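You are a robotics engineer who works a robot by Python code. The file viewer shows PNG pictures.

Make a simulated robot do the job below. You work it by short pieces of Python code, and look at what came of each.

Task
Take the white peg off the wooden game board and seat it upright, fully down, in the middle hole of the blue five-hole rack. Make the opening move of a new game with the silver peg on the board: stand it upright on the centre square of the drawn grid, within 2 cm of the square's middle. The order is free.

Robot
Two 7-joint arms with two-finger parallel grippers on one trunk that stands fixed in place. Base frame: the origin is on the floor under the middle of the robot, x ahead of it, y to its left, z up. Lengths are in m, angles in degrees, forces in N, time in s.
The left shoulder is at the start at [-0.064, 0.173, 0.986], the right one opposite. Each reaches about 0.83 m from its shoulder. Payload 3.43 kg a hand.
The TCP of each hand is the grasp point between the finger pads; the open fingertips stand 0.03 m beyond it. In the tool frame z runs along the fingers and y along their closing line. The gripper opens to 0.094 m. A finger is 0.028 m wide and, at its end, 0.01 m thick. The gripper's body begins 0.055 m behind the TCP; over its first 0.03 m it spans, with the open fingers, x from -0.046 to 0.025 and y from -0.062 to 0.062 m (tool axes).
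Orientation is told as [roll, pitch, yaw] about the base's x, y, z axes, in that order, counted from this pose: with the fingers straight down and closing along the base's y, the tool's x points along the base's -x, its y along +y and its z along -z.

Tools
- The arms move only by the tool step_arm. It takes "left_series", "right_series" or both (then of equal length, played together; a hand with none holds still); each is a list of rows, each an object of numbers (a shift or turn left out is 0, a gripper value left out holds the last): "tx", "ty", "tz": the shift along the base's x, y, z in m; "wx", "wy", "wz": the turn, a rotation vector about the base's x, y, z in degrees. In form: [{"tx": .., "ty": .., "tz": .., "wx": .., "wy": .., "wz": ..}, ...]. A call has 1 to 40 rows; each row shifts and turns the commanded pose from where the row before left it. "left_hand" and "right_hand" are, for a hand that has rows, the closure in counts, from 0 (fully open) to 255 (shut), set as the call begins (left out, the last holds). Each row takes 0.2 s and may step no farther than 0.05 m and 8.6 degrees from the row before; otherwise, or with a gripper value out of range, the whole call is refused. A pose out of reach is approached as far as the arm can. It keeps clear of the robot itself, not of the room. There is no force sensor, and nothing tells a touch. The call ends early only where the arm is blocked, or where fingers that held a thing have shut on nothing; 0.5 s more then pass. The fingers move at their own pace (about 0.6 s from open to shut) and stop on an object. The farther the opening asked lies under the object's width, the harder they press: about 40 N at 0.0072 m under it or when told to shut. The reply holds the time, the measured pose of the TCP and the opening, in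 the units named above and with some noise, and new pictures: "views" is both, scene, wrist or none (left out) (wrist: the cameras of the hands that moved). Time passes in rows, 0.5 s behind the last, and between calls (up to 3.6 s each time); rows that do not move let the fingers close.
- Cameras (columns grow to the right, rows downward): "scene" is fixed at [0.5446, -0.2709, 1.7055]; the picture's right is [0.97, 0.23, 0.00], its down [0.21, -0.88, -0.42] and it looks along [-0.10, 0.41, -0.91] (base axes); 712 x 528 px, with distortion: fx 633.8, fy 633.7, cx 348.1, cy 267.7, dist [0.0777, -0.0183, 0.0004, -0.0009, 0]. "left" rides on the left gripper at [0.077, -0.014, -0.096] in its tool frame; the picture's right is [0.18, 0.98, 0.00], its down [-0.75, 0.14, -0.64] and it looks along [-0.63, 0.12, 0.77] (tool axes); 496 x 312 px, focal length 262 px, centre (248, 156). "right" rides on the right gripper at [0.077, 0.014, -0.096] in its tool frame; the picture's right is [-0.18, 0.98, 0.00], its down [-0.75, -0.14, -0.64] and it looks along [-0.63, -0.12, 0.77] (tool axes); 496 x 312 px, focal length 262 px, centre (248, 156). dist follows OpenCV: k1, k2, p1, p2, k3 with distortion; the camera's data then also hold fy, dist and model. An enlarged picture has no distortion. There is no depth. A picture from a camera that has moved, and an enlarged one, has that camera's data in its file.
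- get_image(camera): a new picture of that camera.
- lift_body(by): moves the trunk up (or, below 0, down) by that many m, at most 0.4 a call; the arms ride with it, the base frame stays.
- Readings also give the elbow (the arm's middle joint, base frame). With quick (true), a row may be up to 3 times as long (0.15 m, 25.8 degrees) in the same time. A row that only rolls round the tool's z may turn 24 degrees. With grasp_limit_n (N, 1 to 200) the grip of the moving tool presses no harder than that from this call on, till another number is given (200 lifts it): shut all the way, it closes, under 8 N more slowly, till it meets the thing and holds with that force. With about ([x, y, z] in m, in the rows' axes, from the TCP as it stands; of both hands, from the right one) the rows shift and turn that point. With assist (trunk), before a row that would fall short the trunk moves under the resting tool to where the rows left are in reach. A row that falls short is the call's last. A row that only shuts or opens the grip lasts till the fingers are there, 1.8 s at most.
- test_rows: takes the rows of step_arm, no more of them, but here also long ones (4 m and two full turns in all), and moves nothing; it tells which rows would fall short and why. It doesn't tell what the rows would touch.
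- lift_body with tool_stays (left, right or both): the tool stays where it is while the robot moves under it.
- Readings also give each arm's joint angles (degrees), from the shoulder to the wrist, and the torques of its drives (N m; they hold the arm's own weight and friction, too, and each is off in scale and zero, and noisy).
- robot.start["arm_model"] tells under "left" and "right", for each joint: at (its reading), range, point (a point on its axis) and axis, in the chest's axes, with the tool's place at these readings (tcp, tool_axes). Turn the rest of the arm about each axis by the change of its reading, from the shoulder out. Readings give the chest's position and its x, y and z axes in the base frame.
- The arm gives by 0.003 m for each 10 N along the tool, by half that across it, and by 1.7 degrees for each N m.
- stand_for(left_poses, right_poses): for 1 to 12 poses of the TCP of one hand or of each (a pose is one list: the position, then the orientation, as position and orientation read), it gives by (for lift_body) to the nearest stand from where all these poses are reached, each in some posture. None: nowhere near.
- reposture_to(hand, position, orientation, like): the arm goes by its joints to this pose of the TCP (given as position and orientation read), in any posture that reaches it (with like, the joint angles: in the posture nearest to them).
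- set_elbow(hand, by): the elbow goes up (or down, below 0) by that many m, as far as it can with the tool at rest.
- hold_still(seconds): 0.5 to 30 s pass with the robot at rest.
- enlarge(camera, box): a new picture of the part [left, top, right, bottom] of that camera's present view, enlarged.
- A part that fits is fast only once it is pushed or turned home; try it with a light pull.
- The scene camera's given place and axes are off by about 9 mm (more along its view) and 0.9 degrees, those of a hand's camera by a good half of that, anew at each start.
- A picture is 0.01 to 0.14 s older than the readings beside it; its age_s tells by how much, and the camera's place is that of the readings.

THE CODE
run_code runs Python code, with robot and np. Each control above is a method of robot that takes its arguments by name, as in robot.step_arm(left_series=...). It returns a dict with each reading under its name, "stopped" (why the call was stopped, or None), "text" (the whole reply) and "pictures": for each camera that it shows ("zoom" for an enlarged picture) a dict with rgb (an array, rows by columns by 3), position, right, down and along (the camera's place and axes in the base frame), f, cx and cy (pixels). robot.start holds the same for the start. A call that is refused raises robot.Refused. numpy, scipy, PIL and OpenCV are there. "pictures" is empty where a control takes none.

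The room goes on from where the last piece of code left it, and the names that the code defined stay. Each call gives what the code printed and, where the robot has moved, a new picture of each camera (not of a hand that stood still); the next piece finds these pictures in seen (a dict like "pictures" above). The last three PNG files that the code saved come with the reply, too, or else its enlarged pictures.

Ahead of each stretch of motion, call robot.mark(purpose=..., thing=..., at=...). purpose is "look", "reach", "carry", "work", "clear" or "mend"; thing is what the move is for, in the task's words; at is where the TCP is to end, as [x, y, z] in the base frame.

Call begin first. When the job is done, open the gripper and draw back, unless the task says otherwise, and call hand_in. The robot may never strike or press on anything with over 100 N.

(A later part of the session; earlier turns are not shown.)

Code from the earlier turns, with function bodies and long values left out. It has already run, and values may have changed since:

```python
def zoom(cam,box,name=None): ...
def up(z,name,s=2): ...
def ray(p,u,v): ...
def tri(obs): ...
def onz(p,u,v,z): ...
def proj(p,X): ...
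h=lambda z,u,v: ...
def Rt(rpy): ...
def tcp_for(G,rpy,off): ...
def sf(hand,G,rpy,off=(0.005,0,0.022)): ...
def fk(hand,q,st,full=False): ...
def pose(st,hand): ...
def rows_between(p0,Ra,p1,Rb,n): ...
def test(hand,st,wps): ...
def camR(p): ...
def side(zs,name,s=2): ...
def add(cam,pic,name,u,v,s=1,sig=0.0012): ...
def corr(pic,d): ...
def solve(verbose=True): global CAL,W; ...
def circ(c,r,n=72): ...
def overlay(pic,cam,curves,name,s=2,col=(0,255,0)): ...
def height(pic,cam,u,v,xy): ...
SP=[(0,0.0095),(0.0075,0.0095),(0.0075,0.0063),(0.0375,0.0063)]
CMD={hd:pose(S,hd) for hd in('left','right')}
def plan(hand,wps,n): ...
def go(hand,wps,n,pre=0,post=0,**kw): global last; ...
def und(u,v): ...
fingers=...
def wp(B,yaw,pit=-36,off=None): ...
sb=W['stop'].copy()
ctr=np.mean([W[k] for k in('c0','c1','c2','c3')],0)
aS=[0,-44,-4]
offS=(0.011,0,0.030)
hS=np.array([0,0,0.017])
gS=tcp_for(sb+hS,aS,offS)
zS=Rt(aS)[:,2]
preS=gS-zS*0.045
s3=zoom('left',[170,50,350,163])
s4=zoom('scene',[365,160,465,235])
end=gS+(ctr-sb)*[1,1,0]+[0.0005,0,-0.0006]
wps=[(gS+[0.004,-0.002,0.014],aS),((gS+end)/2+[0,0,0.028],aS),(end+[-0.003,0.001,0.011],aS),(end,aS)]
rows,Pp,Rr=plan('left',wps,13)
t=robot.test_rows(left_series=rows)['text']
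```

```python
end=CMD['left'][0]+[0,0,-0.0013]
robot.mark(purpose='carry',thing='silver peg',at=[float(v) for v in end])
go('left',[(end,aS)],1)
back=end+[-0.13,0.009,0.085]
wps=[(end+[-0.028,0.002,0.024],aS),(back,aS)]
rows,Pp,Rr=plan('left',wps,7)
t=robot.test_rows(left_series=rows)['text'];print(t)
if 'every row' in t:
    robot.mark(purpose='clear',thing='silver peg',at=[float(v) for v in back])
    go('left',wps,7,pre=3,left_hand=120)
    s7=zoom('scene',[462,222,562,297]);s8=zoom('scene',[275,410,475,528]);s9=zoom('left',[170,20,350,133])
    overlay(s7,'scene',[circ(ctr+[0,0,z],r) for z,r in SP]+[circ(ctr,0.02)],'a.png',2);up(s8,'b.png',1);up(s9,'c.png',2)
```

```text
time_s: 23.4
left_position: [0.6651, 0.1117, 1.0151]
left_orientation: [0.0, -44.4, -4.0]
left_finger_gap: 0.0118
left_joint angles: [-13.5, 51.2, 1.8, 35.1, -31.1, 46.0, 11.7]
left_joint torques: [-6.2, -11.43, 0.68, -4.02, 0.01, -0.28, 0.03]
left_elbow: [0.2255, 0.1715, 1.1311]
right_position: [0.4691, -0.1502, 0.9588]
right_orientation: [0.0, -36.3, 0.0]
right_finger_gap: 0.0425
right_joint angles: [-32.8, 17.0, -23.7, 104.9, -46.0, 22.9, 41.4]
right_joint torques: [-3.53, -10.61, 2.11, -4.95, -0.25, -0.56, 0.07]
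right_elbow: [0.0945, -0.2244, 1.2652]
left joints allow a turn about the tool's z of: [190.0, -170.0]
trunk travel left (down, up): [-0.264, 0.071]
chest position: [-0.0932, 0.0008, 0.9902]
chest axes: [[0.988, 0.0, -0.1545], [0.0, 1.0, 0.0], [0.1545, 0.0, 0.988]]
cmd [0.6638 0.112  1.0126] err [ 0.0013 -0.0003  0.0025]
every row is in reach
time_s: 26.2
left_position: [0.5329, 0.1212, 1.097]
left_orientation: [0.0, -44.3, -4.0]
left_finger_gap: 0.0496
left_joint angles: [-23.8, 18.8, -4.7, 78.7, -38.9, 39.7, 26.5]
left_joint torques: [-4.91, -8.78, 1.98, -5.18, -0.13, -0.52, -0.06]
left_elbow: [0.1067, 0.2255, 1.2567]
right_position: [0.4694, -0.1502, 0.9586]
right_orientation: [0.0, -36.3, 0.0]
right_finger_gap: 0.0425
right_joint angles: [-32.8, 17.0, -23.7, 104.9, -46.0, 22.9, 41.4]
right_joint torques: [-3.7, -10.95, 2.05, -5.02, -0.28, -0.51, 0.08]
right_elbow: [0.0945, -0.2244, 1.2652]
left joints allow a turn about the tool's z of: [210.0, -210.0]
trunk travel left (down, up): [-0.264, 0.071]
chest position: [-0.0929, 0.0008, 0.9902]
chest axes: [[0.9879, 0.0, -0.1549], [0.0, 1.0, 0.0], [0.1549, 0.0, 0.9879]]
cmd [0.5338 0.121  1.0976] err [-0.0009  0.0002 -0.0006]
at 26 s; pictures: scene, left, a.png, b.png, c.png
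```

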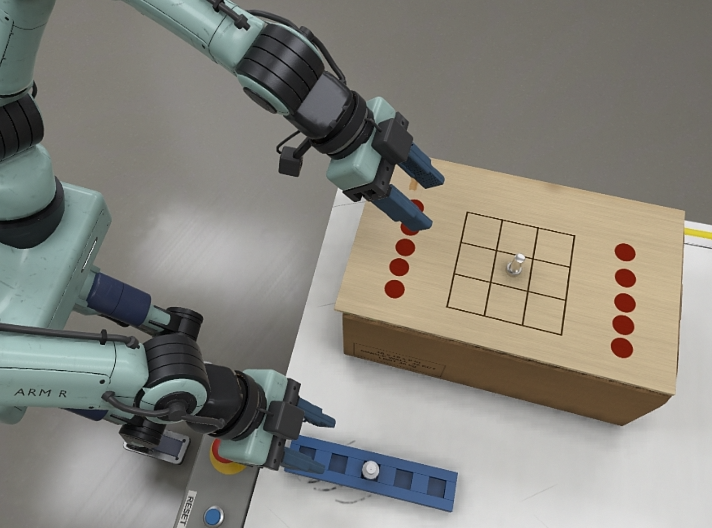

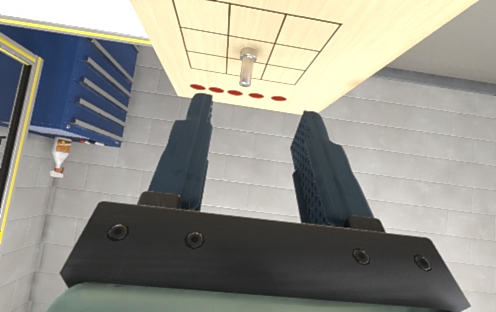

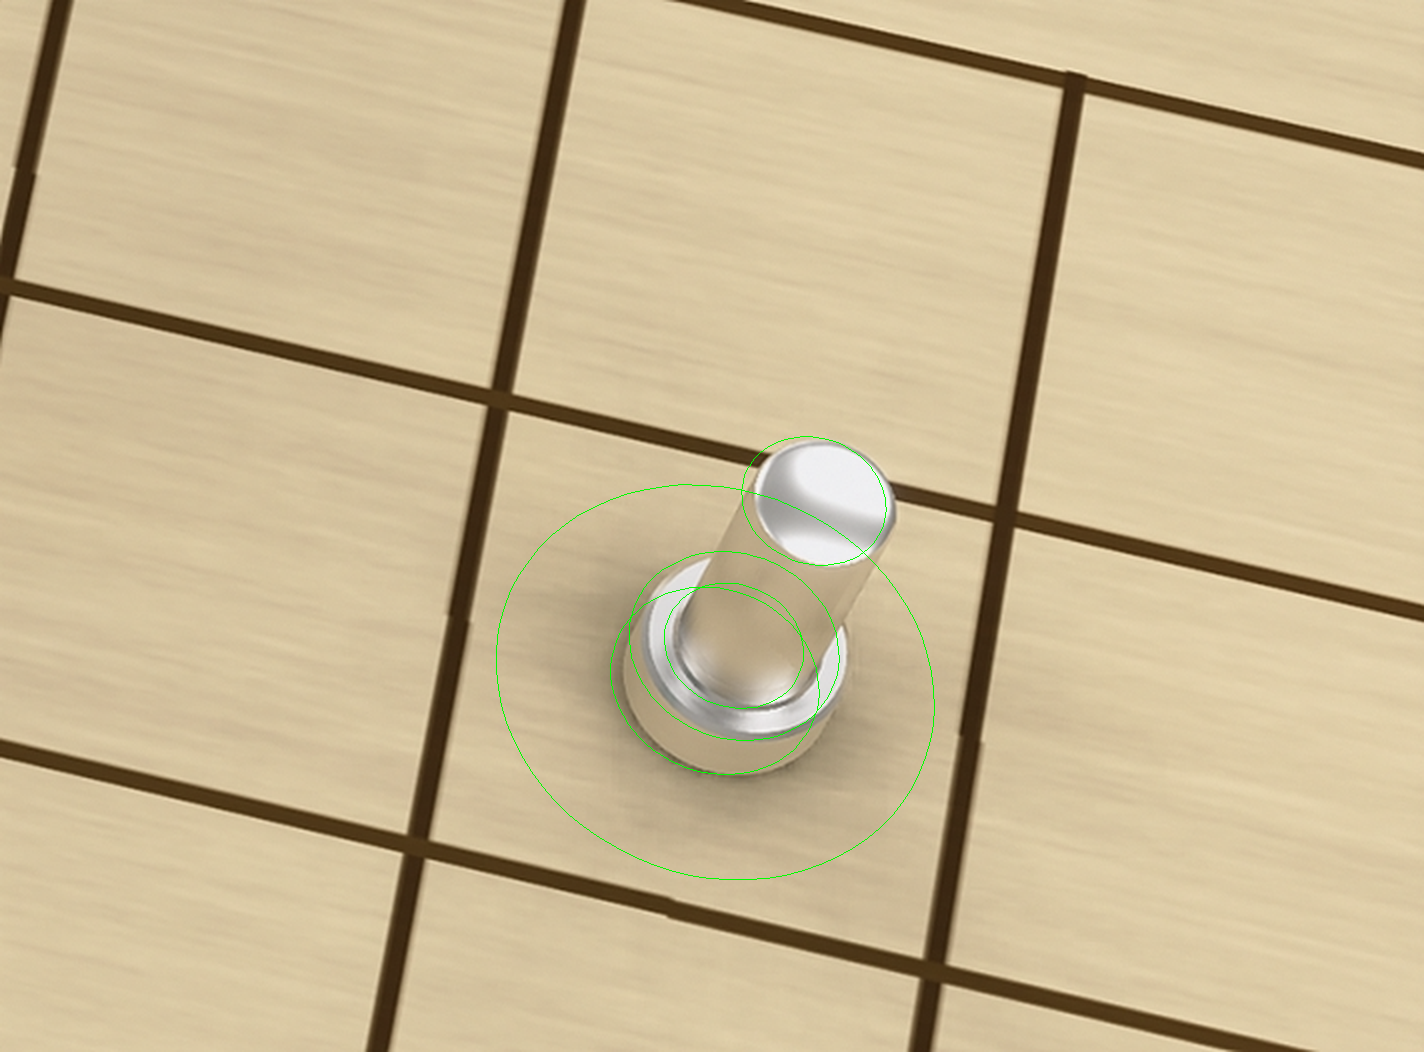

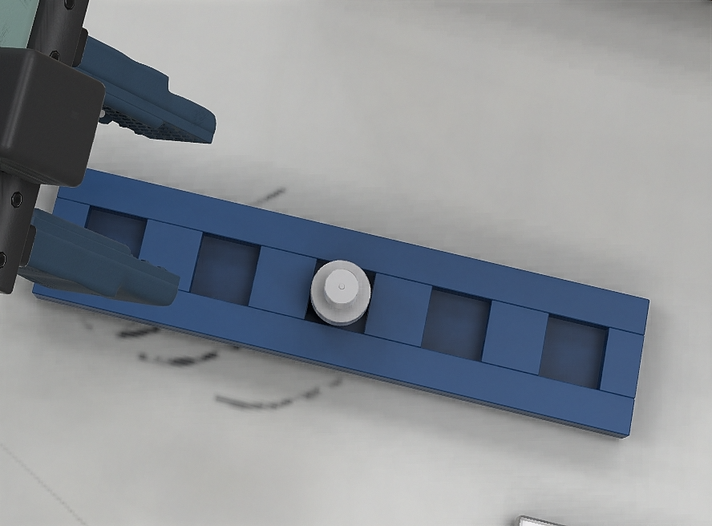

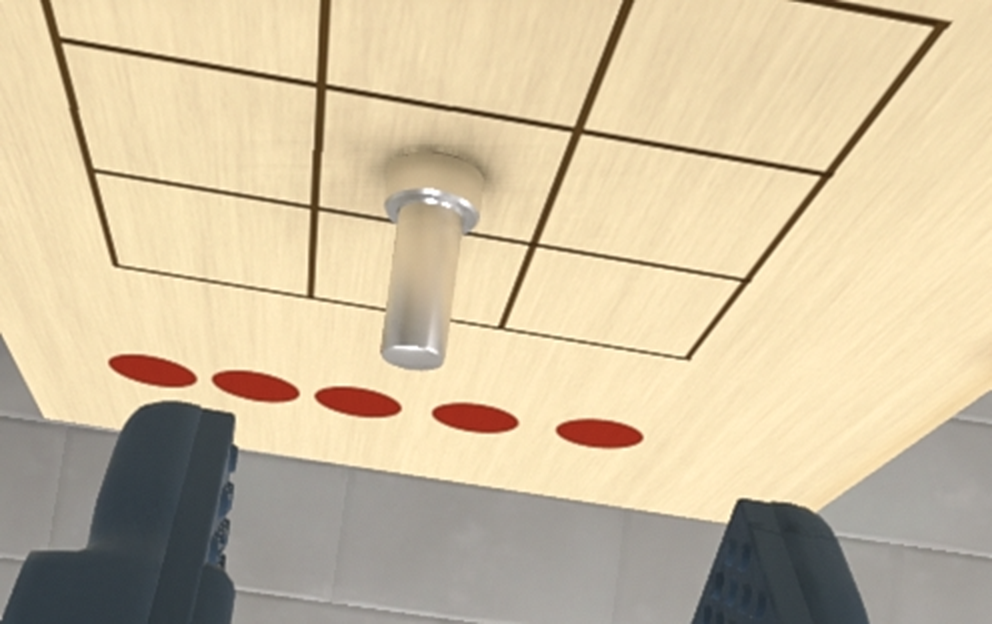

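Request:
hand_in()

```text
Handed in.
```

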